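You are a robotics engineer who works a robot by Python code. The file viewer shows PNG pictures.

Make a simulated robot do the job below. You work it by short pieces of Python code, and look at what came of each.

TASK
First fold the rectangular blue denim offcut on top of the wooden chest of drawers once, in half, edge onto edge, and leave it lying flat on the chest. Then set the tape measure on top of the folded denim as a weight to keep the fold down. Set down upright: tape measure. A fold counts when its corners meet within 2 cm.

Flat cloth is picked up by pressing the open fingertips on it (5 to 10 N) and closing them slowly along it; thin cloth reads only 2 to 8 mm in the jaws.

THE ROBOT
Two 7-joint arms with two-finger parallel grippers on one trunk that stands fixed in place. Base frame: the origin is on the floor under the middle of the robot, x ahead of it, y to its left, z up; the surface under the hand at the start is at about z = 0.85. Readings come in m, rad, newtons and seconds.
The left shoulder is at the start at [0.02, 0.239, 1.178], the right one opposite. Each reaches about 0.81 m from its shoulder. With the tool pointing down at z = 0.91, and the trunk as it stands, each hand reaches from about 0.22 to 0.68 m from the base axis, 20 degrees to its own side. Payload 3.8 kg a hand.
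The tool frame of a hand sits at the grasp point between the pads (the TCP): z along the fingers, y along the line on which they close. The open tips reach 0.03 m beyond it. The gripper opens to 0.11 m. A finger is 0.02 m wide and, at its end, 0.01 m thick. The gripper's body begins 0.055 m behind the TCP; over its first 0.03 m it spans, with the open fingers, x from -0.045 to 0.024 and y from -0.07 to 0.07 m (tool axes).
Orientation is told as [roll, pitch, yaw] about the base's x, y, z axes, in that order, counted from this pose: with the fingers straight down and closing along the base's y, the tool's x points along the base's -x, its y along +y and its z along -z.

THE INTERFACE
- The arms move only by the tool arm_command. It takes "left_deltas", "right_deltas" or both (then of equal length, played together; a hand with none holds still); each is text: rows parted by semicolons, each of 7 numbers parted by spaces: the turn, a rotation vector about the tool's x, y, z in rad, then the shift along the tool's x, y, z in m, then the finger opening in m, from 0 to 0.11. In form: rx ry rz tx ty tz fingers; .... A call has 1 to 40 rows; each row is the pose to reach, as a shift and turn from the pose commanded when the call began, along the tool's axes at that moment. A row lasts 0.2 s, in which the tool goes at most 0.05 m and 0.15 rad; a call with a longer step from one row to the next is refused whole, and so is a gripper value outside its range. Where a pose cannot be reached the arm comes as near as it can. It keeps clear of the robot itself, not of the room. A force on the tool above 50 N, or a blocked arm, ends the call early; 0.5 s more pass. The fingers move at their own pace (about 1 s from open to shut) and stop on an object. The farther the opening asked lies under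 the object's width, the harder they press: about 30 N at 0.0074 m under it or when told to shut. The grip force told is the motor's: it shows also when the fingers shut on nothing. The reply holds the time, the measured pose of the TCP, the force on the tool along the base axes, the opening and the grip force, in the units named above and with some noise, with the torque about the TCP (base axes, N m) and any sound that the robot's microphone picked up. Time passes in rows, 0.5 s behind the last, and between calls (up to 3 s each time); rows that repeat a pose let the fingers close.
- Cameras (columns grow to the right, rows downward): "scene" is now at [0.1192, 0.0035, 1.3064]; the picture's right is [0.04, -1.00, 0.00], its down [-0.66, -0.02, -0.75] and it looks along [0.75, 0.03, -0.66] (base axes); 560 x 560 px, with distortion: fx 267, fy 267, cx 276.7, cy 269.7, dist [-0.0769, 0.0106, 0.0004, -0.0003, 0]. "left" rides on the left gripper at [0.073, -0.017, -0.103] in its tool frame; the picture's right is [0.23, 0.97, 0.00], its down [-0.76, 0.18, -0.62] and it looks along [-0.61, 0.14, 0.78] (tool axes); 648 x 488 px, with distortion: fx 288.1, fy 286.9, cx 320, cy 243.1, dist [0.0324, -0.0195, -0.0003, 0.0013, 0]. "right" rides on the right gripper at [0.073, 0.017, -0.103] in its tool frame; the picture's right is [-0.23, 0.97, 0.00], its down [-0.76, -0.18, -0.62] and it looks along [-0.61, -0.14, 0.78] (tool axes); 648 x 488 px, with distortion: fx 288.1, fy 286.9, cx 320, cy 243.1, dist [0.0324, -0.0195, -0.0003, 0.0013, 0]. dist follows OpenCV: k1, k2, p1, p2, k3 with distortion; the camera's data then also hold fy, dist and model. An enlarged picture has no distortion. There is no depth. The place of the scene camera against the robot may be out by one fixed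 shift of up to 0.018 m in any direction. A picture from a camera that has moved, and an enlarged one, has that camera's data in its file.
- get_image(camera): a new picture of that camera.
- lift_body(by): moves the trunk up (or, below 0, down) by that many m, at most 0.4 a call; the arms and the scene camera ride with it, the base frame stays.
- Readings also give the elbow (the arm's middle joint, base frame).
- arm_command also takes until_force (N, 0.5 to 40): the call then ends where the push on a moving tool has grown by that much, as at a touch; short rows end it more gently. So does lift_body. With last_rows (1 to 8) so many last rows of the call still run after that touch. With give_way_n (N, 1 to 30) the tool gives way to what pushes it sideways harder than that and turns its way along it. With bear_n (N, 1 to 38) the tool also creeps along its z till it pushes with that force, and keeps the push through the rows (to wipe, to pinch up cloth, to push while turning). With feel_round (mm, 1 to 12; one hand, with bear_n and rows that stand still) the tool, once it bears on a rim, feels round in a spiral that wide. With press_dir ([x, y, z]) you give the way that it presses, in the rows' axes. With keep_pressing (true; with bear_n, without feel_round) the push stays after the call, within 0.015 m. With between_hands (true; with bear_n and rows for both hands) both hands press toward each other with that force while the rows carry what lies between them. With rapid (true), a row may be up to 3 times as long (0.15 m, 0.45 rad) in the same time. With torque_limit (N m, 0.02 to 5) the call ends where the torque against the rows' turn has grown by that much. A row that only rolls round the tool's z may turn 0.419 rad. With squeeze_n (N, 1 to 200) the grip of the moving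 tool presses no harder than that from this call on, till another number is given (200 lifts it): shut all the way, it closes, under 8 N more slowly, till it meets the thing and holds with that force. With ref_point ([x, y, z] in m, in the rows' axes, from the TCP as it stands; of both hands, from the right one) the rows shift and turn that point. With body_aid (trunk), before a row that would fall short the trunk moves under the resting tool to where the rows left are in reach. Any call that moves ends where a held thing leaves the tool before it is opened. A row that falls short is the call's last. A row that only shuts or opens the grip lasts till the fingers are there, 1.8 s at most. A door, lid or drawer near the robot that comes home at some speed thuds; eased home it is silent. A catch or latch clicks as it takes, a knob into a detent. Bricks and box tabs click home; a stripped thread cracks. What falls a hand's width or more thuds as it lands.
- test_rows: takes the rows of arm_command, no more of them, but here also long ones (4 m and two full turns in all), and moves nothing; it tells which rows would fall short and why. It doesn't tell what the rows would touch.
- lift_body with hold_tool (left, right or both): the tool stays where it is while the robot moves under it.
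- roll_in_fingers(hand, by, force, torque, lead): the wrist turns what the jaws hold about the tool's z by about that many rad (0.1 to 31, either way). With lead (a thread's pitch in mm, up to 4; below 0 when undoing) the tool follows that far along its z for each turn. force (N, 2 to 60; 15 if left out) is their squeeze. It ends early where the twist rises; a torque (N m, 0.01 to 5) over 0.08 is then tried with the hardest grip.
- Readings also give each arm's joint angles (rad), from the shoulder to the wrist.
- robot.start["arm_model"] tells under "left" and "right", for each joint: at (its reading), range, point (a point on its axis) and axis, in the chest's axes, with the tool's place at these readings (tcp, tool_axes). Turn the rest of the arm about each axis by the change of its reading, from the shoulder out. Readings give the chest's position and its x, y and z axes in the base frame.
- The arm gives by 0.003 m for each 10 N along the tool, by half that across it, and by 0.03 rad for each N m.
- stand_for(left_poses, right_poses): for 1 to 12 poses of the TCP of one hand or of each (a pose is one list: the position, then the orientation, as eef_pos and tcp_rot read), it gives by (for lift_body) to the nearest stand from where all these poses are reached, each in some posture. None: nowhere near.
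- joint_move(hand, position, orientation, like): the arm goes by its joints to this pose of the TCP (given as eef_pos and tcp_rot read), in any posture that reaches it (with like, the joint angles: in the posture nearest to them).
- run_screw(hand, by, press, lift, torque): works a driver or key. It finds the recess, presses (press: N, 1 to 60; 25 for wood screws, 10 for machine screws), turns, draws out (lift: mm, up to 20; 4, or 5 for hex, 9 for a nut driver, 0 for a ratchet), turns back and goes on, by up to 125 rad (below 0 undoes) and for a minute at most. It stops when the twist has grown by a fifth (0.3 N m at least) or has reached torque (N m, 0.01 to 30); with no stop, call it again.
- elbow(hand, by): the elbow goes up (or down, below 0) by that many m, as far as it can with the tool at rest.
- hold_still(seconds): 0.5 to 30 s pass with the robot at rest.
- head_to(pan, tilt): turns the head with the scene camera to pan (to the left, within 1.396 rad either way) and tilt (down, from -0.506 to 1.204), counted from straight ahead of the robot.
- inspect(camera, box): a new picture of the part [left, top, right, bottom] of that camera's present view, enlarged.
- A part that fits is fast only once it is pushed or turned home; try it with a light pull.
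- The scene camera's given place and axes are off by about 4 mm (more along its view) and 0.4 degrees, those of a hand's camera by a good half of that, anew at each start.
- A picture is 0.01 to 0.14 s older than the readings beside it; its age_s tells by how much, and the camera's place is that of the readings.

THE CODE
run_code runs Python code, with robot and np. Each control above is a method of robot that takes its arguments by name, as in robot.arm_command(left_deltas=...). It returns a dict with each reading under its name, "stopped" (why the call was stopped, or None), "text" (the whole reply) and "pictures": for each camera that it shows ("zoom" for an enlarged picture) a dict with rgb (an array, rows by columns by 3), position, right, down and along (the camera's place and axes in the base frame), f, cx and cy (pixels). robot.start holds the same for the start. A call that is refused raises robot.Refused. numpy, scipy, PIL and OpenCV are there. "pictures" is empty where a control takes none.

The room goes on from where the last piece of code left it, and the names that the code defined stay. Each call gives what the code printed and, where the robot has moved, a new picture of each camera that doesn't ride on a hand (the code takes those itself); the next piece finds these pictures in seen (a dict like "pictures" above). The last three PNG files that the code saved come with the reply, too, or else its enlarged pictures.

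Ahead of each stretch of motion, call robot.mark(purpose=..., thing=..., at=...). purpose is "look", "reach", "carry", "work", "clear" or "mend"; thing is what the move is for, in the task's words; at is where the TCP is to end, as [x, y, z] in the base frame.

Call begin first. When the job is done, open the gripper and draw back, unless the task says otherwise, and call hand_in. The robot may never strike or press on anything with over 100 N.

Request:
begin()

```text
The code runs in /workdir/runs/start0.
t: 0.0
left_eef_pos: [0.502, 0.1266, 1.1399]
left_tcp_rot: [-0.001, 0.0, 0.001]
left_force: [-0.2, -0.1, 0.9]
left_torque: [-0.02, 0.03, 0.0]
left_finger_gap: 0.1102
left_gripper_force: 0.0
left_joint angles: [1.644, 0.4, -1.196, 1.374, -1.581, 1.979, -2.155]
left_elbow: [0.3272, 0.3395, 1.2128]
right_eef_pos: [0.4934, -0.3123, 1.0885]
right_tcp_rot: [0.0, 0.001, 0.0]
right_force: [0.2, 0.1, -0.1]
right_torque: [-0.02, -0.01, -0.02]
right_finger_gap: 0.11
right_gripper_force: 0.0
right_joint angles: [1.447, 0.822, -1.065, 1.527, -1.682, 1.981, -2.482]
right_elbow: [0.258, -0.458, 1.1633]
trunk travel left (down, up): [-0.275, 0.295]
chest position: [0.0, -0.0004, 1.1781]
chest axes: [[1.0, 0.0, 0.0], [0.0, 1.0, 0.0], [0.0, 0.0, 1.0]]
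head pan, tilt: [0.035, 0.728]
at 0 s; pictures: scene
```

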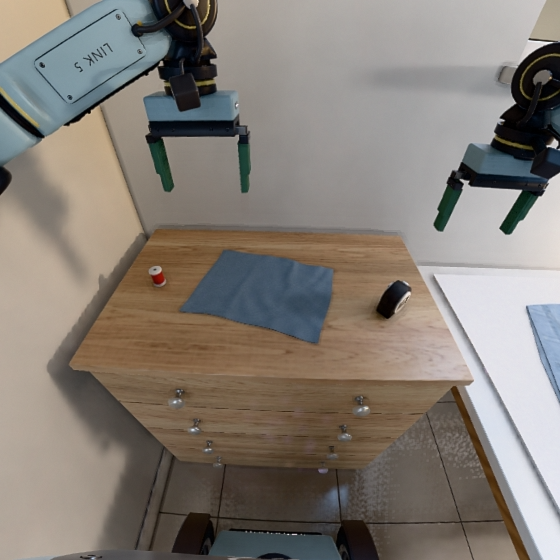

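```python
import numpy as np, cv2
from PIL import Image
print(robot.start.keys())
p=robot.start['pictures']['scene']
print({k:v for k,v in p.items() if k!='rgb'})
z1=robot.inspect(camera='scene', box=[165,215,355,375])
z2=robot.inspect(camera='scene', box=[360,265,430,335])
L=robot.get_image(camera='left'); R=robot.get_image(camera='right')
print(z1['pictures'].keys())
print({k:v for k,v in z1['pictures']['zoom'].items() if k!='rgb'}, z1['pictures']['zoom']['rgb'].shape)
print({k:v for k,v in L['pictures']['left'].items() if k!='rgb'})
print({k:v for k,v in R['pictures']['right'].items() if k!='rgb'})
Image.fromarray(z1['pictures']['zoom']['rgb']).save('z1.png')
Image.fromarray(z2['pictures']['zoom']['rgb']).save('z2.png')
Image.fromarray(np.hstack([L['pictures']['left']['rgb'],R['pictures']['right']['rgb']])).save('lr.png')
```

```text
dict_keys(['stopped', 'text', 't', 'left_eef_pos', 'left_tcp_rot', 'left_force', 'left_torque', 'left_finger_gap', 'left_gripper_force', 'left_joint angles', 'left_elbow', 'right_eef_pos', 'right_tcp_rot', 'right_force', 'right_torque', 'right_finger_gap', 'right_gripper_force', 'right_joint angles', 'right_elbow', 'trunk travel left (down, up)', 'chest position', 'chest axes', 'head pan, tilt', 'pictures', 'arm_model'])
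{'position': array([0.1192, 0.0035, 1.3064]), 'right': array([ 0.0353, -0.9994,  0.    ]), 'down': array([-0.6642, -0.0234, -0.7472]), 'along': array([ 0.7467,  0.0263, -0.6646]), 'f': 267.0, 'cx': 276.7, 'cy': 269.7, 'fy': 267.0, 'dist': array([-0.0769,  0.0106,  0.0004, -0.0003,  0.    ]), 'model': 'radial', 'age_s': 0.021}
dict_keys(['zoom'])
{'position': array([0.1192, 0.0035, 1.3064]), 'right': array([ 0.0353, -0.9994,  0.    ]), 'down': array([-0.6642, -0.0234, -0.7472]), 'along': array([ 0.7467,  0.0263, -0.6646]), 'f': 769.4, 'cx': 329.9, 'cy': 204.5, 'age_s': 0.021} (560, 560, 3)
{'position': array([0.4296, 0.1119, 1.2427]), 'right': array([-2.272e-01,  9.738e-01, -6.000e-04]), 'down': array([0.7619, 0.1782, 0.6227]), 'along': array([ 0.6065,  0.141 , -0.7824]), 'f': 288.1, 'cx': 320.0, 'cy': 243.1, 'fy': 286.9, 'dist': array([ 0.0324, -0.0195, -0.0003,  0.0013,  0.    ]), 'model': 'radial', 'age_s': 0.021}
{'position': array([ 0.4189, -0.2956,  1.1922]), 'right': array([2.284e-01, 9.736e-01, 4.000e-04]), 'down': array([ 0.7613, -0.1789,  0.6232]), 'along': array([ 0.6068, -0.142 , -0.7821]), 'f': 288.1, 'cx': 320.0, 'cy': 243.1, 'fy': 286.9, 'dist': array([ 0.0324, -0.0195, -0.0003,  0.0013,  0.    ]), 'model': 'radial', 'age_s': 0.034}
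at 0 s; pictures: z1.png, z2.png, lr.png
```

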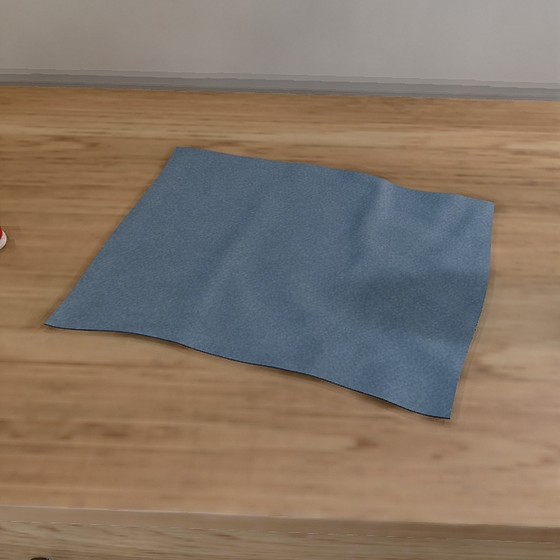

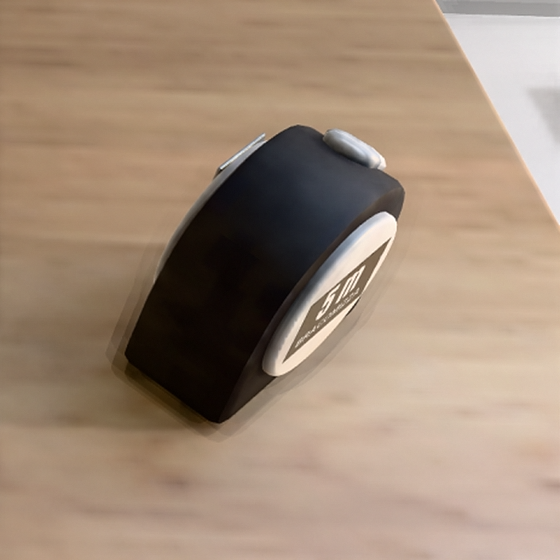

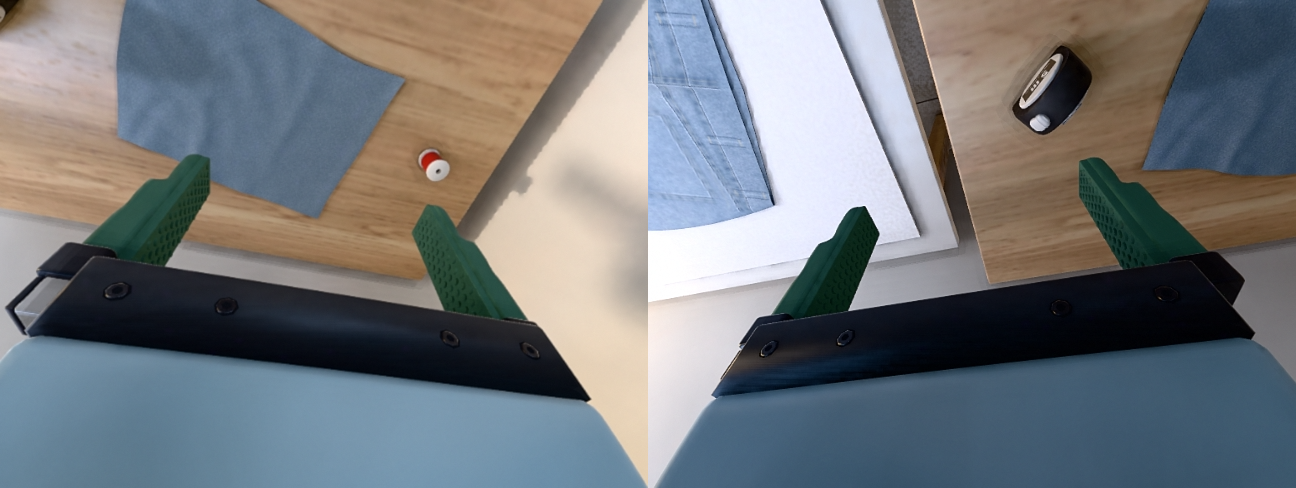

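```python
def ray(p,u,v):
    if 'dist' in p and p.get('dist') is not None:
        K=np.array([[p['f'],0,p['cx']],[0,p.get('fy',p['f']),p['cy']],[0,0,1.]])
        x,y=cv2.undistortPoints(np.array([[[u,v]]],float),K,np.array(p['dist'],float))[0,0]
    else:
        x=(u-p['cx'])/p['f']; y=(v-p['cy'])/p['f']
    d=x*np.array(p['right'])+y*np.array(p['down'])+np.array(p['along'])
    return np.array(p['position'],float), d/np.linalg.norm(d)
def onz(p,u,v,z):
    o,d=ray(p,u,v); return o+d*(z-o[2])/d[2]
def tri(*rays):
    A=np.zeros((3,3));b=np.zeros(3)
    for o,d in rays:
        M=np.eye(3)-np.outer(d,d);A+=M;b+=M@o
    X=np.linalg.solve(A,b)
    return X,[float(np.linalg.norm((np.eye(3)-np.outer(d,d))@(X-o))) for o,d in rays]
def proj(p,X):
    X=np.array(X,float)-np.array(p['position'])
    c=np.array([X@np.array(p['right']),X@np.array(p['down']),X@np.array(p['along'])])
    if 'dist' in p and p.get('dist') is not None:
        K=np.array([[p['f'],0,p['cx']],[0,p.get('fy',p['f']),p['cy']],[0,0,1.]])
        return cv2.projectPoints(c.reshape(1,1,3),np.zeros(3),np.zeros(3),K,np.array(p['dist'],float))[0][0,0]
    return np.array([p['f']*c[0]/c[2]+p['cx'],p['f']*c[1]/c[2]+p['cy']])
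np.set_printoptions(precision=4,suppress=True)
S0=robot.start['pictures']['scene']; Z1=z1['pictures']['zoom']; Z2=z2['pictures']['zoom']; L0=L['pictures']['left']; R0=R['pictures']['right']
zl=robot.inspect(camera='left', box=[100,0,420,240])['pictures']['zoom']
zr=robot.inspect(camera='right', box=[340,10,540,190])['pictures']['zoom']
Image.fromarray(zl['rgb']).save('zl.png');Image.fromarray(zr['rgb']).save('zr.png')
print('far left',tri(ray(Z1,177,146.5),ray(L0,318,218)))
print('near left',tri(ray(Z1,44,324),ray(L0,405,79)))
print('far right',tri(ray(Z1,495,202),ray(L0,118,136),ray(R0,1143-648,169)), tri(ray(L0,118,136),ray(R0,1143-648,169)))
for z in (0.84,0.85,0.86):
    print(z,[onz(Z1,*q,z) for q in [(177,146.5),(44,324),(495,202),(450,418)]])
    print(z,onz(L0,318,218,z),onz(L0,405,79,z),onz(L0,118,136,z),onz(R0,1143-648,169,z))
```

```text
far left (array([0.658 , 0.1601, 0.8908]), [0.00185867146892845, 0.0018586714689285508])
near left (array([0.4642, 0.2173, 0.8794]), [0.0016799798331273924, 0.001679979833127363])
far right (array([ 0.6161, -0.1202,  0.8611]), [0.007838550767097299, 0.00556234238351066, 0.004240232459582765]) (array([ 0.6164, -0.1199,  0.8528]), [0.0006186171939713298, 0.0006186171939712859])
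0.84 [array([0.7248, 0.1773, 0.84  ]), array([0.4958, 0.2389, 0.84  ]), array([ 0.652, -0.129,  0.84 ]), array([ 0.423 , -0.0694,  0.84  ])]
0.84 [0.6901 0.169  0.84  ] [0.4684 0.2268 0.84  ] [ 0.6219 -0.1273  0.84  ] [ 0.6246 -0.1131  0.84  ]
0.85 [array([0.7118, 0.1736, 0.85  ]), array([0.4878, 0.2339, 0.85  ]), array([ 0.6406, -0.1261,  0.85  ]), array([ 0.4165, -0.0678,  0.85  ])]
0.85 [0.6837 0.1676 0.85  ] [0.4674 0.224  0.85  ] [ 0.6171 -0.1213  0.85  ] [ 0.6188 -0.1183  0.85  ]
0.86 [array([0.6988, 0.1698, 0.86  ]), array([0.4797, 0.2288, 0.86  ]), array([ 0.6291, -0.1233,  0.86  ]), array([ 0.4099, -0.0662,  0.86  ])]
0.86 [0.6772 0.1662 0.86  ] [0.4665 0.2211 0.86  ] [ 0.6123 -0.1154  0.86  ] [ 0.6129 -0.1235  0.86  ]
at 0 s; pictures: zl.png, zr.png
```

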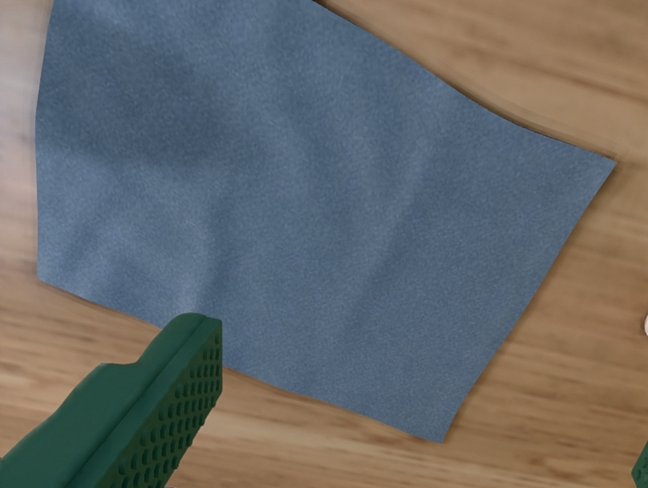

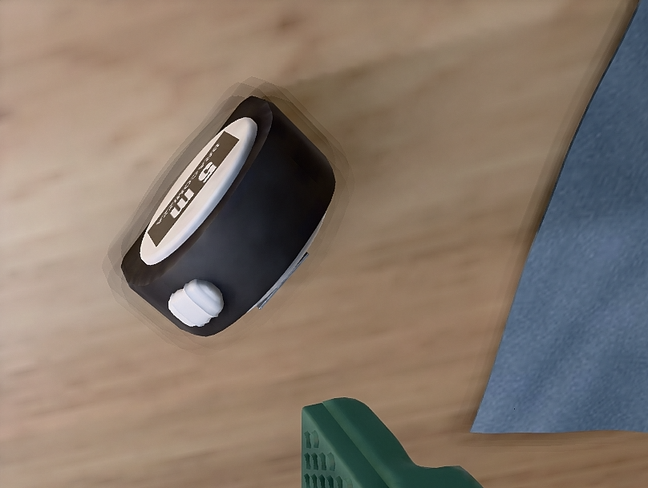

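```python
def zoom(cam,box):
    return robot.inspect(camera=cam, box=list(map(int,box)))['pictures']['zoom']
A=zoom('scene',[172,240,272,340]); B=zoom('scene',[255,250,355,350])
Image.fromarray(np.hstack([cv2.resize(A['rgb'],None,fx=1.5,fy=1.5,interpolation=cv2.INTER_CUBIC),cv2.resize(B['rgb'],None,fx=1.5,fy=1.5,interpolation=cv2.INTER_CUBIC)])).save('a.png')
C=zoom('left',[230,0,470,230]); D=zoom('right',[470,0,648,200])
Image.fromarray(np.hstack([C['rgb'],D['rgb']])).save('b.png')
Image.fromarray(cv2.resize(S0['rgb'],None,fx=2,fy=2,interpolation=cv2.INTER_CUBIC)).save('c.png')
print(robot.start['arm_model'])
```

```text
{'left': {'at': [1.64462, 0.39933, -1.19555, 1.3741, -1.58162, 1.98008, -2.15618], 'range': [[-1.15192, 2.96706], [-0.40143, 2.56563], [-2.56563, 2.56563], [0.03491, 2.51327], [-2.86234, 2.86234], [-2.00713, 2.00713], [-3.00197, 3.00197]], 'point': [[0.02, 0.1698, 0.0], [0.02, 0.2388, 0.0], [0.1089, 0.2764, 0.0066], [0.3261, 0.3388, 0.0335], [0.3991, 0.2822, 0.0711], [0.5017, 0.1275, 0.1517], [0.5017, 0.1275, 0.0967]], 'axis': [[0.0, -1.0, 0.0], [-0.0738, 0.0, 0.9973], [-0.9188, -0.3888, -0.068], [0.2108, -0.3377, -0.9173], [-0.5069, 0.7646, -0.398], [0.8335, 0.5526, 0.0], [-0.0001, 0.0001, 1.0]], 'slides': [False, False, False, False, False, False, False], 'tcp': [0.5017, 0.1275, -0.0383], 'tool_axes': [[-1.0, -0.0001, -0.0001], [-0.0001, 1.0, -0.0001], [0.0001, -0.0001, -1.0]]}, 'right': {'at': [1.4467, 0.82275, -1.06448, 1.52681, -1.6818, 1.98008, -2.48203], 'range': [[-1.15192, 2.96706], [-0.40143, 2.56563], [-2.56563, 2.56563], [0.03491, 2.51327], [-2.86234, 2.86234], [-2.00713, 2.00713], [-3.00197, 3.00197]], 'point': [[0.02, -0.1698, 0.0], [0.02, -0.2388, 0.0], [0.0853, -0.3097, -0.0081], [0.2582, -0.4575, -0.0153], [0.3463, -0.4265, 0.0196], [0.4931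, -0.3127, 0.1001], [0.493, -0.3127, 0.0451]], 'axis': [[0.0, -1.0, 0.0], [-0.1238, 0.0, -0.9923], [0.675, -0.733, -0.0842], [-0.2445, -0.3299, 0.9118], [0.7252, 0.562, 0.3978], [-0.6126, 0.7904, 0.0002], [-0.0003, 0.0, -1.0]], 'slides': [False, False, False, False, False, False, False], 'tcp': [0.493, -0.3127, -0.0899], 'tool_axes': [[-1.0, 0.0002, 0.0003], [0.0002, 1.0, 0.0], [-0.0003, 0.0, -1.0]]}}
at 0 s; pictures: a.png, b.png, c.png
```

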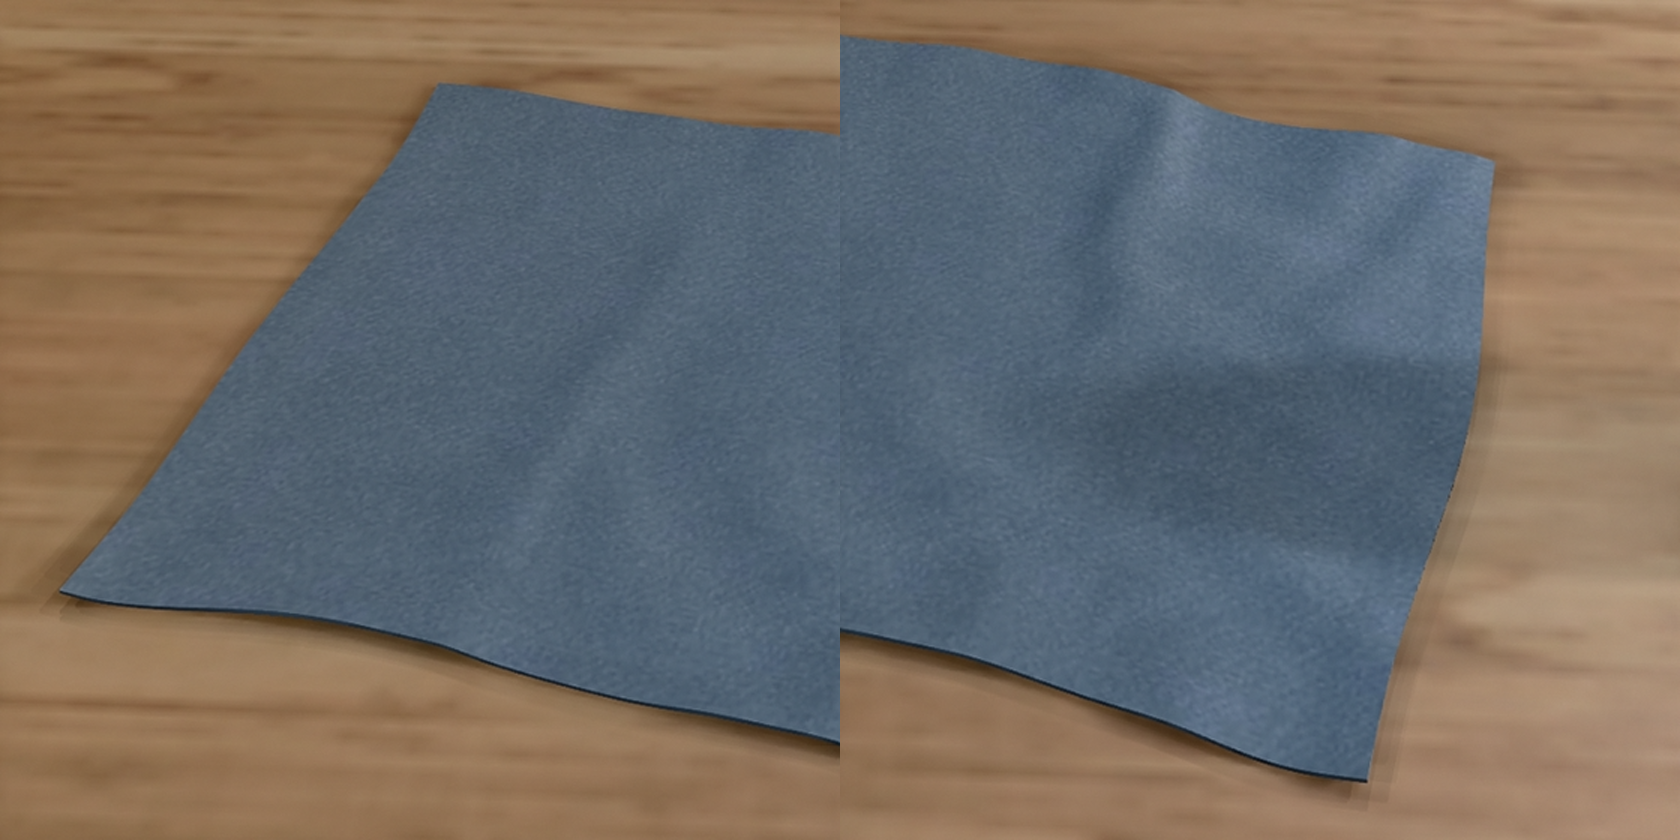

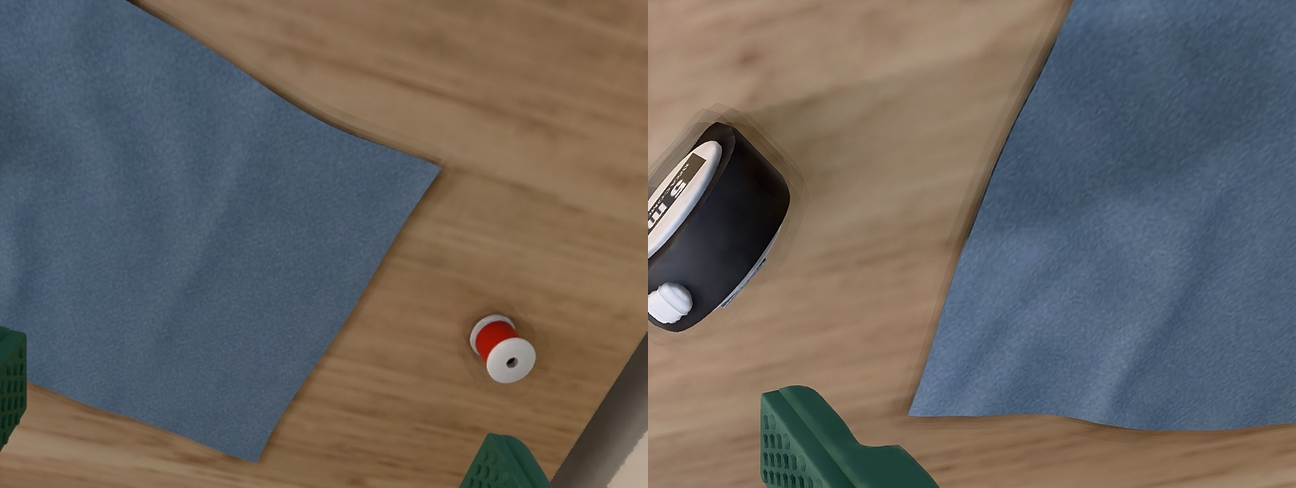

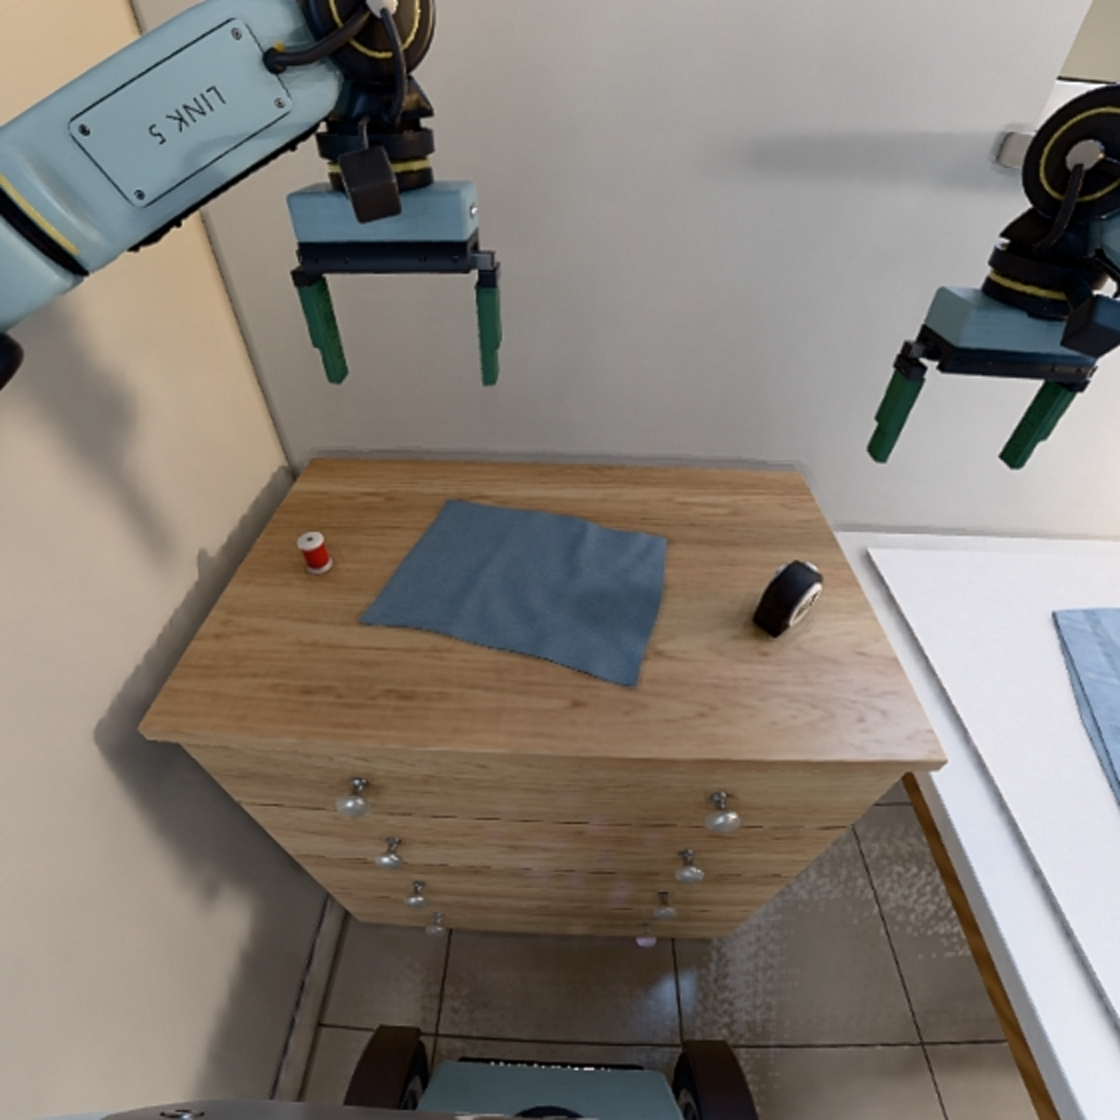

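```python
from scipy.optimize import least_squares
from scipy.spatial.transform import Rotation as Rot
def shifted(p,s):
    q=dict(p); q['position']=np.array(p['position'])+s; return q
obs={
 'FL':[(A,439/1.5,83/1.5,1),(C,258,463,0)],
 'NL':[(A,60/1.5,592/1.5,1),(C,441,166,0)],
 'FR':[(B,(1494-840)/1.5,160/1.5,1),(D,908-648,415,0),(zl,38,281,0)],
 'spool':[(S0,311/2,540/2,1),(C,512,362,0)],
 'cFL':[(S0,312/2,458/2,1),(L0,421,281,0)],
 'cFR':[(S0,800/2,471/2,1),(R0,988-648,282,0)],
}
def res(x):
    s=x[:3]; r=[]
    for i,(k,ob) in enumerate(obs.items()):
        X=x[3+3*i:6+3*i]
        for p,u,v,sc in ob:
            o,d=ray(shifted(p,s) if sc else p,u,v)
            r+=list((np.eye(3)-np.outer(d,d))@(X-o)/0.002)
        if k in('cFL','cFR'): r.append((X[2]-0.85)/0.004)
        if k in('FL','NL','FR'): r.append((X[2]-0.854)/0.004)
    r+=list(s/0.012)
    return np.array(r)
x0=np.r_[0,0,0,np.tile([0.6,0,0.85],len(obs))]
sol=least_squares(res,x0); SH=sol.x[:3]; print('shift',SH,sol.cost)
for i,k in enumerate(obs): print(k,sol.x[3+3*i:6+3*i])
NR=onz(shifted(B,SH),(1367-840)/1.5,781/1.5,0.854); print('NR',NR)
FL,NL,FR=[sol.x[3+3*i:6+3*i] for i in range(3)]
for a,b in((FL,FR),(NL,NR),(FL,NL),(FR,NR),(FL,NR),(FR,NL)): d=a-b; print(np.linalg.norm(d[:2]),np.degrees(np.arctan2(d[1],d[0])))
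Ss=shifted(S0,SH)
print('chest near',onz(Ss,70,363.5,0.85),onz(Ss,473,381,0.85))
print('wall floor',onz(Ss,166,447,0.05),onz(Ss,138,548,0.05), 'corner', onz(Ss,147,238,0.85))
def Rof(rpy): return Rot.from_euler('xyz',rpy).as_matrix()@np.diag([-1.,1,-1])
for yaw in(-0.25,-0.25+np.pi/2,-0.25-np.pi/2):
    for x in (0.65,0.665,0.68):
        print(round(yaw,2),x,robot.stand_for(left_poses=[[x,0.15,0.882,0,0,yaw]])['text'][:200])
```

```text
shift [-0.0062 -0.0008 -0.0137] 2.9265322185650557
FL [0.6826 0.1676 0.8538]
NL [0.4667 0.2233 0.8544]
FR [ 0.6179 -0.121   0.8518]
spool [0.5503 0.295  0.8941]
cFL [0.7811 0.3946 0.8515]
cFR [ 0.7776 -0.3433  0.8487]
NR [ 0.3982 -0.0658  0.854 ]
0.2957747026418985 77.36554024927005
0.2971237276842337 76.6889966308559
0.22302365696200308 -14.470033584680419
0.2264922166567189 -14.105752376729658
0.36788759644927205 39.380692704907034
0.37609587027150493 -66.28614718103869
chest near [0.3345 0.3954 0.85  ] [ 0.3275 -0.3366  0.85  ]
wall floor [0.3954 0.4687 0.05  ] [0.0805 0.4698 0.05  ] corner [0.7374 0.4068 0.85  ]
-0.25 0.65 by: None
-0.25 0.665 by: None
-0.25 0.68 by: None
1.32 0.65 by: None
1.32 0.665 by: None
1.32 0.68 by: None
-1.82 0.65 by: None
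-1.82 0.665 by: None
-1.82 0.68 by: None
at 0 s; pictures: scene
```

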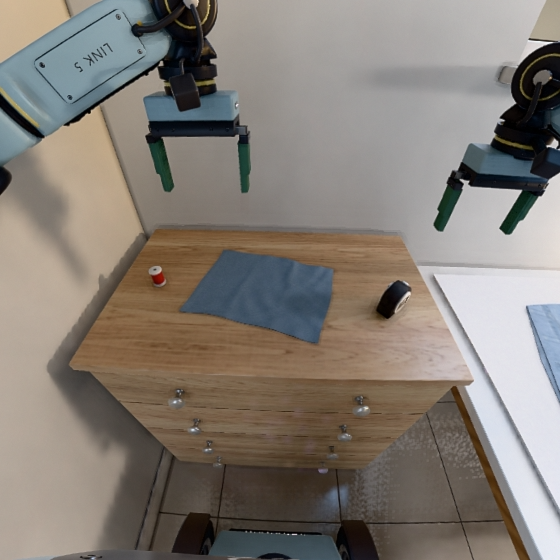

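```python
AM=robot.start['arm_model']
def fk(side,q,chest=np.array([0,-0.0004,1.1781]),full=False):
    m=AM[side]; R=np.eye(3); t=np.zeros(3); pts=[]
    for i in range(7):
        p=np.array(m['point'][i]); a=np.array(m['axis'][i]); a=a/np.linalg.norm(a)
        pts.append(R@p+t+chest)
        Ri=Rot.from_rotvec(a*(q[i]-m['at'][i])).as_matrix()
        t=t+R@(p-Ri@p); R=R@Ri
    P=R@np.array(m['tcp'])+t+chest; Rt=R@np.array(m['tool_axes']).T
    return (P,Rt,pts) if full else (P,Rt)
for s in('left','right'):
    print(fk(s,robot.start[s+'_joint angles']))
    m=AM[s]; sh=np.array(m['point'][1]); best=0
    for q4 in np.linspace(0.035,1,30):
        q=np.array(m['at']); q[3]=q4
        pts=fk(s,q,full=True)[2]; d=np.linalg.norm(pts[5]-pts[1])
        if d>best: best=d;bq=q4
    print(best,bq)
for x in (0.60,0.62,0.63,0.64):
    print(x,robot.stand_for(left_poses=[[x,0.15,0.882,0,0,-0.25]])['text'][:100])
for pit in(-0.15,-0.25,-0.35,-0.45):
    R_=Rof([0,pit,-0.25]); tip=np.array([0.668,0.14,0.853]); P=tip-0.03*R_[:,2]
    print(pit,R_[:,2],P,robot.stand_for(left_poses=[[*P,0,pit,-0.25]])['text'][:100])
```

```text
(array([0.5018, 0.1272, 1.1394]), array([[-1.    , -0.0018, -0.0006],
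       [-0.0018,  1.    , -0.001 ],
       [ 0.0006, -0.001 , -1.    ]]))
0.6228385573852009 0.2013793103448276
(array([ 0.4929, -0.3128,  1.0882]), array([[-1.    , -0.0007, -0.0009],
       [-0.0007,  1.    , -0.001 ],
       [ 0.0009, -0.001 , -1.    ]]))
0.6228264762322551 0.2013793103448276
0.6 by: -0.1
0.62 by: None
0.63 by: None
0.64 by: None
-0.15 [ 0.1448 -0.037  -0.9888] [0.6637 0.1411 0.8827] by: None
-0.25 [ 0.2397 -0.0612 -0.9689] [0.6608 0.1418 0.8821] by: None
-0.35 [ 0.3322 -0.0848 -0.9394] [0.658  0.1425 0.8812] by: -0.1
-0.45 [ 0.4214 -0.1076 -0.9004] [0.6554 0.1432 0.88  ] by: -0.1
at 0 s; pictures: scene
```

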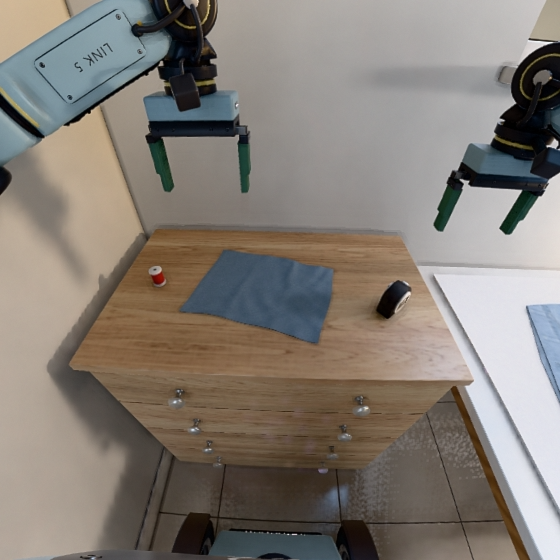

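```python
W=zoom('scene',[130,10,270,150]); W2=zoom('scene',[100,380,240,560])
Image.fromarray(np.hstack([W['rgb'],W2['rgb']])).save('a.png')
Image.fromarray(cv2.resize(L0['rgb'],None,fx=2,fy=2,interpolation=cv2.INTER_CUBIC)).save('b.png')
ML=(FL+NL)/2; MR=(FR+NR)/2
v=ML-MR; v[2]=0; v/=np.linalg.norm(v); u=np.array([v[1],-v[0],0]); th=np.arctan2(u[1],u[0]); print(ML,MR,u,v,np.degrees(th))
CMD={s:(np.array(robot.start[s+'_eef_pos'],float),Rof(robot.start[s+'_tcp_rot'])) for s in('left','right')}
def rows(side,poses):
    P0,R0_=CMD[side]; out=[]
    for P,R_,g in poses:
        rv=Rot.from_matrix(R0_.T@R_).as_rotvec(); t=R0_.T@(np.array(P)-P0)
        out.append(' '.join('%.5f'%a for a in[*rv,*t,g]))
    return '; '.join(out)
def ease(s): return s*s*(3-2*s)
def slerp(Ra,Rb,s): return Ra@Rot.from_rotvec(Rot.from_matrix(Ra.T@Rb).as_rotvec()*s).as_matrix()
def line(side,P,R_,g0,g1,n):
    P0,Ra=CMD[side]
    return [(P0+(np.array(P)-P0)*ease(i/n),slerp(Ra,R_,ease(i/n)),g0+(g1-g0)*ease(i/n)) for i in range(1,n+1)]
RL=Rof([0,0,th+np.pi/2]); RR=Rof([0,0,th-np.pi/2])
INS=0.028
PL=ML-INS*v; PR=MR+INS*v
preL=np.r_[PL[:2],0.925]; preR=np.r_[PR[:2],0.925]
pl=line('left',preL,RL,0.11,0.06,20); pr=line('right',preR,RR,0.11,0.06,20)
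t=robot.test_rows(left_deltas=rows('left',pl),right_deltas=rows('right',pr)); print(t['text']); print([k for k in t])
```

```text
[0.5746 0.1954 0.8541] [ 0.5081 -0.0934  0.8529] [ 0.9745 -0.2245  0.    ] [0.2245 0.9745 0.    ] -12.973501240578074
every row is in reach
['stopped', 'text', 'every row is in reach', 'pictures']
at 0 s; pictures: scene, a.png, b.png
```

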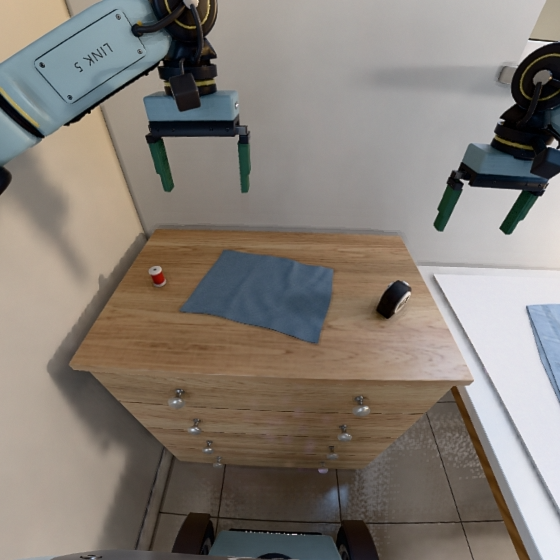

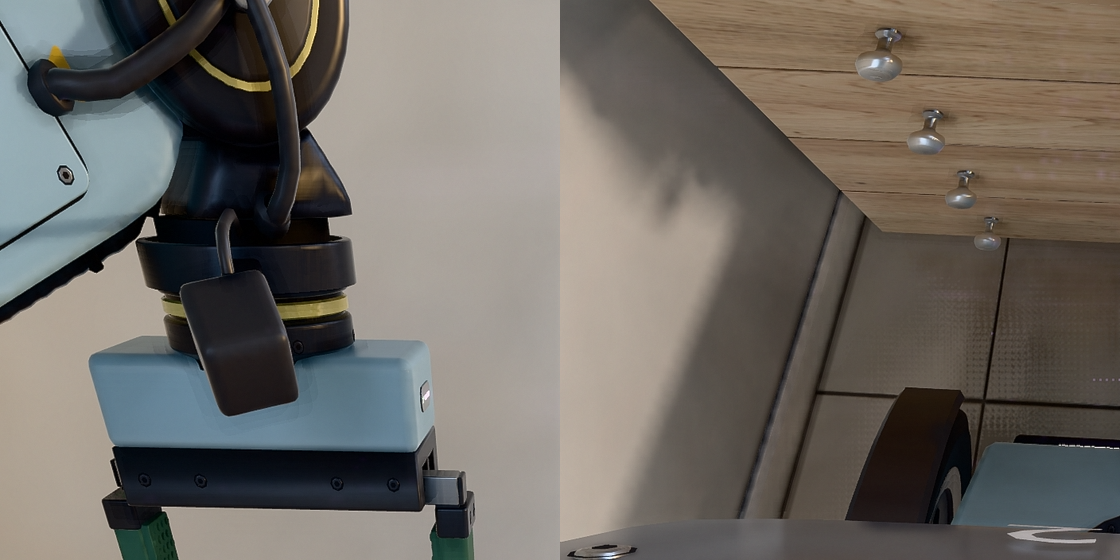

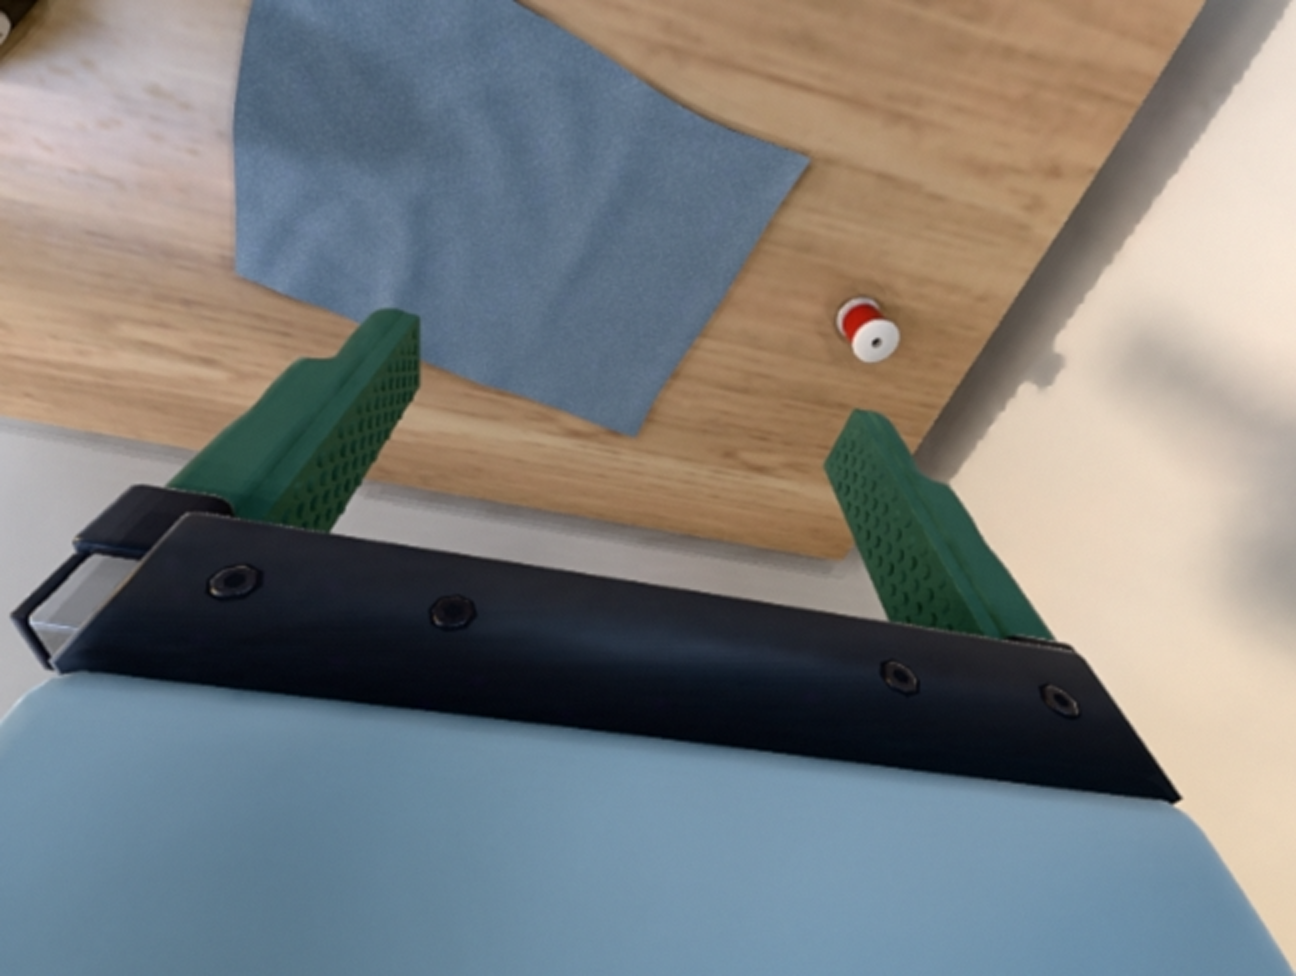

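```python
W2s=shifted(W2,SH)
print('skirting foot',onz(W2s,306,220,0),onz(W2s,226,516,0))
def ik_path(side,q,poses,chest=np.array([0,-0.0004,1.1781])):
    q=np.array(q,float); out=[]
    for P,R_,g in poses:
        for it in range(30):
            p,Rr,pts=fk(side,q,chest,True)
            e=np.r_[P-p,Rot.from_matrix(R_@Rr.T).as_rotvec()]
            if np.linalg.norm(e)<1e-4: break
            J=np.zeros((6,7))
            for i in range(7):
                dq=q.copy();dq[i]+=1e-5;p2,R2=fk(side,dq,chest)
                J[:,i]=np.r_[p2-p,Rot.from_matrix(R2@Rr.T).as_rotvec()]/1e-5
            q=q+J.T@np.linalg.solve(J@J.T+1e-5*np.eye(6),e)
        out.append((q.copy(),fk(side,q,chest,True)[2][3]))
    return out
def tilt(R_,a): return Rot.from_rotvec(-v*a).as_matrix()@R_
print(tilt(RL,0.5)[:,2])
def pose_tip(P,R_,du,z,a,g,dv=0):
    Rt=tilt(R_,a); tip=np.r_[P[:2],z]+du*u+dv*v
    return (tip-0.03*Rt[:,2],Rt,g)
key=[(0,0.853,0),(0.02,0.90,0.08),(0.06,0.96,0.25),(0.075,0.965,0.3),(0.03,0.93,0.4),(-0.02,0.885,0.5),(-0.055,0.866,0.5)]
kl=[pose_tip(PL,RL,a,b,c,0.06) for a,b,c in key]; kr=[pose_tip(PR,RR,a,b,c,0.06) for a,b,c in key]
for s,pp in(('left',pl+kl),('right',pr+kr)):
    o=ik_path(s,robot.start[s+'_joint angles'],pp)
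    for i in [4,9,14,19]+list(range(20,27)): print(s,i,o[i][0].round(2),o[i][1])
t=robot.test_rows(left_deltas=rows('left',pl+kl),right_deltas=rows('right',pr+kr)); print(t['text'])
```

```text
skirting foot [0.3731 0.443  0.    ] [0.0774 0.4402 0.    ]
[ 0.4672 -0.1076 -0.8776]
left 4 [ 1.59  0.42 -1.22  1.37 -1.62  1.93 -1.98] [0.3258 0.3435 1.1942]
left 9 [ 1.47  0.43 -1.26  1.33 -1.72  1.81 -1.61] [0.3237 0.3487 1.1573]
left 14 [ 1.36  0.42 -1.29  1.21 -1.82  1.68 -1.26] [0.3214 0.3428 1.1227]
left 19 [ 1.32  0.39 -1.3   1.12 -1.86  1.62 -1.11] [0.3207 0.3357 1.1079]
left 20 [ 1.26  0.38 -1.32  1.08 -1.89  1.55 -1.13] [0.3175 0.3302 1.0893]
left 21 [ 1.32  0.39 -1.29  1.11 -1.89  1.56 -1.12] [0.3219 0.3334 1.1101]
left 22 [ 1.4   0.38 -1.26  1.11 -1.93  1.5  -1.12] [0.3271 0.3317 1.1354]
left 23 [ 1.41  0.36 -1.25  1.08 -1.96  1.45 -1.13] [0.3288 0.3267 1.1372]
left 24 [ 1.29  0.56 -1.28  1.47 -2.06  1.36 -0.93] [0.2988 0.3865 1.1063]
left 25 [ 1.15  0.73 -1.32  1.77 -2.24  1.25 -0.75] [0.2606 0.431  1.0788]
left 26 [ 1.09  0.8  -1.34  1.89 -2.3   1.23 -0.67] [0.2411 0.4493 1.0711]
right 4 [ 1.4   0.75 -1.08  1.55 -1.71  1.94 -2.12] [ 0.2716 -0.4409  1.1491]
right 9 [ 1.31  0.57 -1.12  1.54 -1.81  1.87 -1.36] [ 0.2989 -0.3917  1.1169]
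right 14 [ 1.23  0.35 -1.15  1.41 -1.95  1.8  -0.68] [ 0.3175 -0.3254  1.084 ]
right 19 [ 1.19  0.24 -1.16  1.31 -2.02  1.76 -0.4 ] [ 0.3211 -0.29    1.0707]
right 20 [ 1.13  0.24 -1.19  1.27 -2.06  1.69 -0.42] [ 0.3145 -0.2877  1.0528]
right 21 [ 1.21  0.24 -1.17  1.3  -2.07  1.72 -0.41] [ 0.323  -0.2904  1.0764]
right 22 [ 1.32  0.25 -1.17  1.31 -2.14  1.72 -0.42] [ 0.3321 -0.2912  1.1095]
right 23 [ 1.33  0.24 -1.18  1.28 -2.17  1.69 -0.44] [ 0.3331 -0.2901  1.1136]
right 24 [ 1.23  0.32 -1.25  1.57 -2.29  1.69 -0.24] [ 0.3203 -0.3132  1.0825]
right 25 [ 1.13  0.35 -1.36  1.79 -2.47  1.7  -0.04] [ 0.3054 -0.3227  1.0501]
right 26 [ 1.08  0.35 -1.4   1.88 -2.52  1.73  0.04] [ 0.2981 -0.322   1.0346]
every row is in reach
at 0 s; pictures: scene
```

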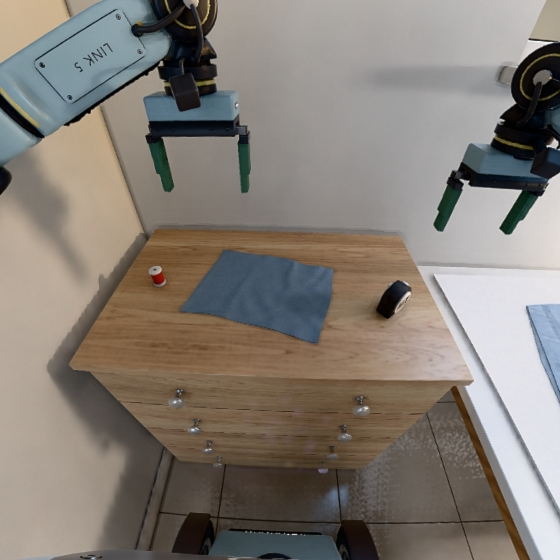

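```python
def ik_elbow(side,q0,P,R_,ez):
    rg=np.array(AM[side]['range'])
    def f(q):
        p,Rr,pts=fk(side,q,full=True)
        return np.r_[(P-p)*10,Rot.from_matrix(R_@Rr.T).as_rotvec(),(pts[3][2]-ez)*2]
    s=least_squares(f,np.clip(q0,rg[:,0]+1e-3,rg[:,1]-1e-3),bounds=(rg[:,0],rg[:,1])); return s.x,s.cost
q0=ik_path('left',robot.start['left_joint angles'],pl)[-1][0]
for ez in (1.06,1.04,1.02,1.01):
    q,c=ik_elbow('left',q0,preL,RL,ez); print('ez',ez,q.round(2),round(c,6),fk('left',q,full=True)[2][3])
    for dvm in (0,-0.05):
        kl=[pose_tip(PL,RL,a,b,c_,0.06,dvm*min(1,i/3)) for i,(a,b,c_) in enumerate(key)]
        o=ik_path('left',q,kl)
        for i in (0,3,6): print('   ',dvm,i,o[i][0].round(2),o[i][1])
```

```text
ez 1.06 [ 1.13  0.3  -0.9   1.12 -2.2   1.81 -1.2 ] 0.0 [0.3122 0.3124 1.06  ]
    0 0 [ 1.08  0.29 -0.92  1.08 -2.23  1.73 -1.23] [0.306  0.3088 1.0438]
    0 3 [ 1.24  0.27 -0.87  1.08 -2.28  1.63 -1.24] [0.3255 0.303  1.0925]
    0 6 [ 0.74  0.66 -0.86  1.89 -2.46  1.45 -0.91] [0.2147 0.4191 0.993 ]
    -0.05 0 [ 1.08  0.29 -0.92  1.08 -2.23  1.73 -1.23] [0.306  0.3088 1.0438]
    -0.05 3 [ 1.24  0.19 -0.89  1.1  -2.31  1.64 -1.15] [0.3292 0.2777 1.0904]
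    -0.05 6 [ 0.77  0.56 -0.93  1.91 -2.52  1.52 -0.81] [0.2311 0.3906 0.9855]
ez 1.04 [ 1.05  0.23 -0.71  1.12 -2.38  1.9  -1.28] 0.0 [0.3075 0.2938 1.04  ]
    0 0 [ 1.    0.23 -0.73  1.08 -2.41  1.81 -1.3 ] [0.3002 0.2914 1.0247]
    0 3 [ 1.17  0.2  -0.68  1.08 -2.45  1.7  -1.31] [0.323  0.285  1.0741]
    0 6 [ 0.6   0.54 -0.65  1.89 -2.57  1.56 -1.06] [0.2006 0.3886 0.9553]
    -0.05 0 [ 1.    0.23 -0.73  1.08 -2.41  1.81 -1.3 ] [0.3002 0.2914 1.0247]
    -0.05 3 [ 1.17  0.12 -0.71  1.1  -2.48  1.72 -1.22] [0.325  0.2594 1.0716]
    -0.05 6 [ 0.63  0.45 -0.73  1.91 -2.64  1.61 -0.97] [0.2133 0.3609 0.949 ]
ez 1.02 [ 0.98  0.12 -0.47  1.12 -2.65  1.98 -1.4 ] 0.0 [0.3014 0.2638 1.02  ]
    0 0 [ 0.93  0.12 -0.48  1.08 -2.67  1.89 -1.42] [0.2928 0.2629 1.0055]
    0 3 [ 1.1   0.1  -0.45  1.08 -2.69  1.77 -1.43] [0.3192 0.2564 1.0558]
    0 6 [ 0.47  0.34 -0.4   1.89 -2.74  1.68 -1.28] [0.1837 0.3335 0.9155]
    -0.05 0 [ 0.93  0.12 -0.48  1.08 -2.67  1.89 -1.42] [0.2928 0.2629 1.0055]
    -0.05 3 [ 1.09  0.02 -0.48  1.1  -2.72  1.79 -1.35] [0.3185 0.2304 1.0529]
    -0.05 6 [ 0.49  0.26 -0.5   1.91 -2.82  1.71 -1.19] [0.19   0.3079 0.9115]
ez 1.01 [ 0.95  0.07 -0.36  1.13 -2.77  2.01 -1.47] 2.6e-05 [0.2984 0.2492 1.0132]
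    0 0 [ 0.9   0.07 -0.38  1.08 -2.79  1.91 -1.48] [0.2898 0.2486 0.9995]
    0 3 [ 1.08  0.04 -0.34  1.08 -2.8   1.8  -1.48] [0.3174 0.2422 1.0501]
    0 6 [ 0.43  0.24 -0.31  1.89 -2.83  1.72 -1.39] [0.1775 0.3049 0.9032]
    -0.05 0 [ 0.9   0.07 -0.38  1.08 -2.79  1.91 -1.48] [0.2898 0.2486 0.9995]
    -0.05 3 [ 1.07 -0.04 -0.38  1.1  -2.83  1.81 -1.41] [0.3153 0.2161 1.0472]
    -0.05 6 [ 0.44  0.17 -0.41  1.91 -2.91  1.74 -1.3 ] [0.1804 0.2804 0.9   ]
at 0 s; pictures: none, as the robot has not moved
```

```python
preL=np.r_[PL[:2],0.93]; preR=np.r_[PR[:2],0.93]
qL,c=ik_elbow('left',q0,preL,RL,1.035); print(qL.round(3),c)
qs=np.array(robot.start['left_joint angles']); ok=True
for s in np.linspace(0,1,9):
    p,Rr,pts=fk('left',qs+(qL-qs)*s,full=True); print(p,pts[3],Rr[:,2])
    ok&= p[2]>0.925 and pts[3][1]<0.36
LOG=[]
def show(r):
    LOG.append(r); print(r['text'])
def grab(name='a.png',scale=1):
    global Lp,Rp
    Lp=robot.get_image(camera='left')['pictures']['left']; Rp=robot.get_image(camera='right')['pictures']['right']
    im=np.hstack([Lp['rgb'],Rp['rgb']])
    if scale!=1: im=cv2.resize(im,None,fx=scale,fy=scale,interpolation=cv2.INTER_CUBIC)
    Image.fromarray(im).save(name); return Lp,Rp
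if ok:
    robot.mark(purpose='reach',thing='blue denim offcut',at=[float(a) for a in preL])
    r=robot.joint_move(hand='left',position=[float(a) for a in preL],orientation=[0,0,float(th+np.pi/2)],like=[float(a) for a in qL]); show(r)
    CMD['left']=(preL.copy(),RL.copy())
    L1=robot.get_image(camera='left')['pictures']['left']
    Image.fromarray(cv2.resize(L1['rgb'],None,fx=2,fy=2,interpolation=cv2.INTER_CUBIC)).save('a.png')
```

```text
[ 1.033  0.2   -0.629  1.127 -2.461  1.937 -1.312] 4.7705354485717306e-23
[0.5018 0.1272 1.1394] [0.3261 0.3386 1.2114] [-0.0006 -0.001  -1.    ]
[0.5178 0.1256 1.1215] [0.3298 0.3316 1.1899] [ 0.0244 -0.0178 -0.9995]
[0.5324 0.126  1.1017] [0.3319 0.3248 1.1679] [ 0.0433 -0.031  -0.9986]
[0.5453 0.1283 1.0795] [0.3321 0.318  1.1456] [ 0.0559 -0.0395 -0.9977]
[0.5561 0.1327 1.0549] [0.3306 0.3113 1.1232] [ 0.0614 -0.0428 -0.9972]
[0.5643 0.139  1.0276] [0.3273 0.3046 1.1008] [ 0.0592 -0.0404 -0.9974]
[0.5695 0.1472 0.9976] [0.3222 0.2981 1.0785] [ 0.0487 -0.0323 -0.9983]
[0.571 0.157 0.965] [0.3153 0.2916 1.0565] [ 0.0292 -0.0186 -0.9994]
[0.5683 0.1682 0.93  ] [0.3066 0.2853 1.035 ] [ 0. -0. -1.]
t: 1.8
left_eef_pos: [0.5676, 0.1688, 0.9286]
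left_tcp_rot: [0.002, 0.003, 1.344]
left_force: [0.1, 1.2, -0.6]
left_torque: [-0.01, -0.01, -0.01]
left_finger_gap: 0.1102
left_gripper_force: 0.0
left_joint angles: [1.061, 0.234, -0.71, 1.122, -2.375, 1.902, -1.276]
left_elbow: [0.3128, 0.2938, 1.0432]
right_eef_pos: [0.4933, -0.3122, 1.0886]
right_tcp_rot: [0.0, 0.001, 0.0]
right_force: [0.2, 0.6, 0.0]
right_torque: [0.01, -0.03, -0.03]
right_finger_gap: 0.11
right_gripper_force: 0.1
right_joint angles: [1.445, 0.824, -1.065, 1.527, -1.682, 1.979, -2.482]
right_elbow: [0.258, -0.458, 1.1633]
trunk travel left (down, up): [-0.275, 0.295]
chest position: [-0.0, 0.0012, 1.1795]
chest axes: [[1.0, 0.0, 0.0001], [0.0, 1.0, 0.0], [-0.0001, 0.0, 1.0]]
head pan, tilt: [0.035, 0.728]
at 2 s; pictures: scene, a.png
```

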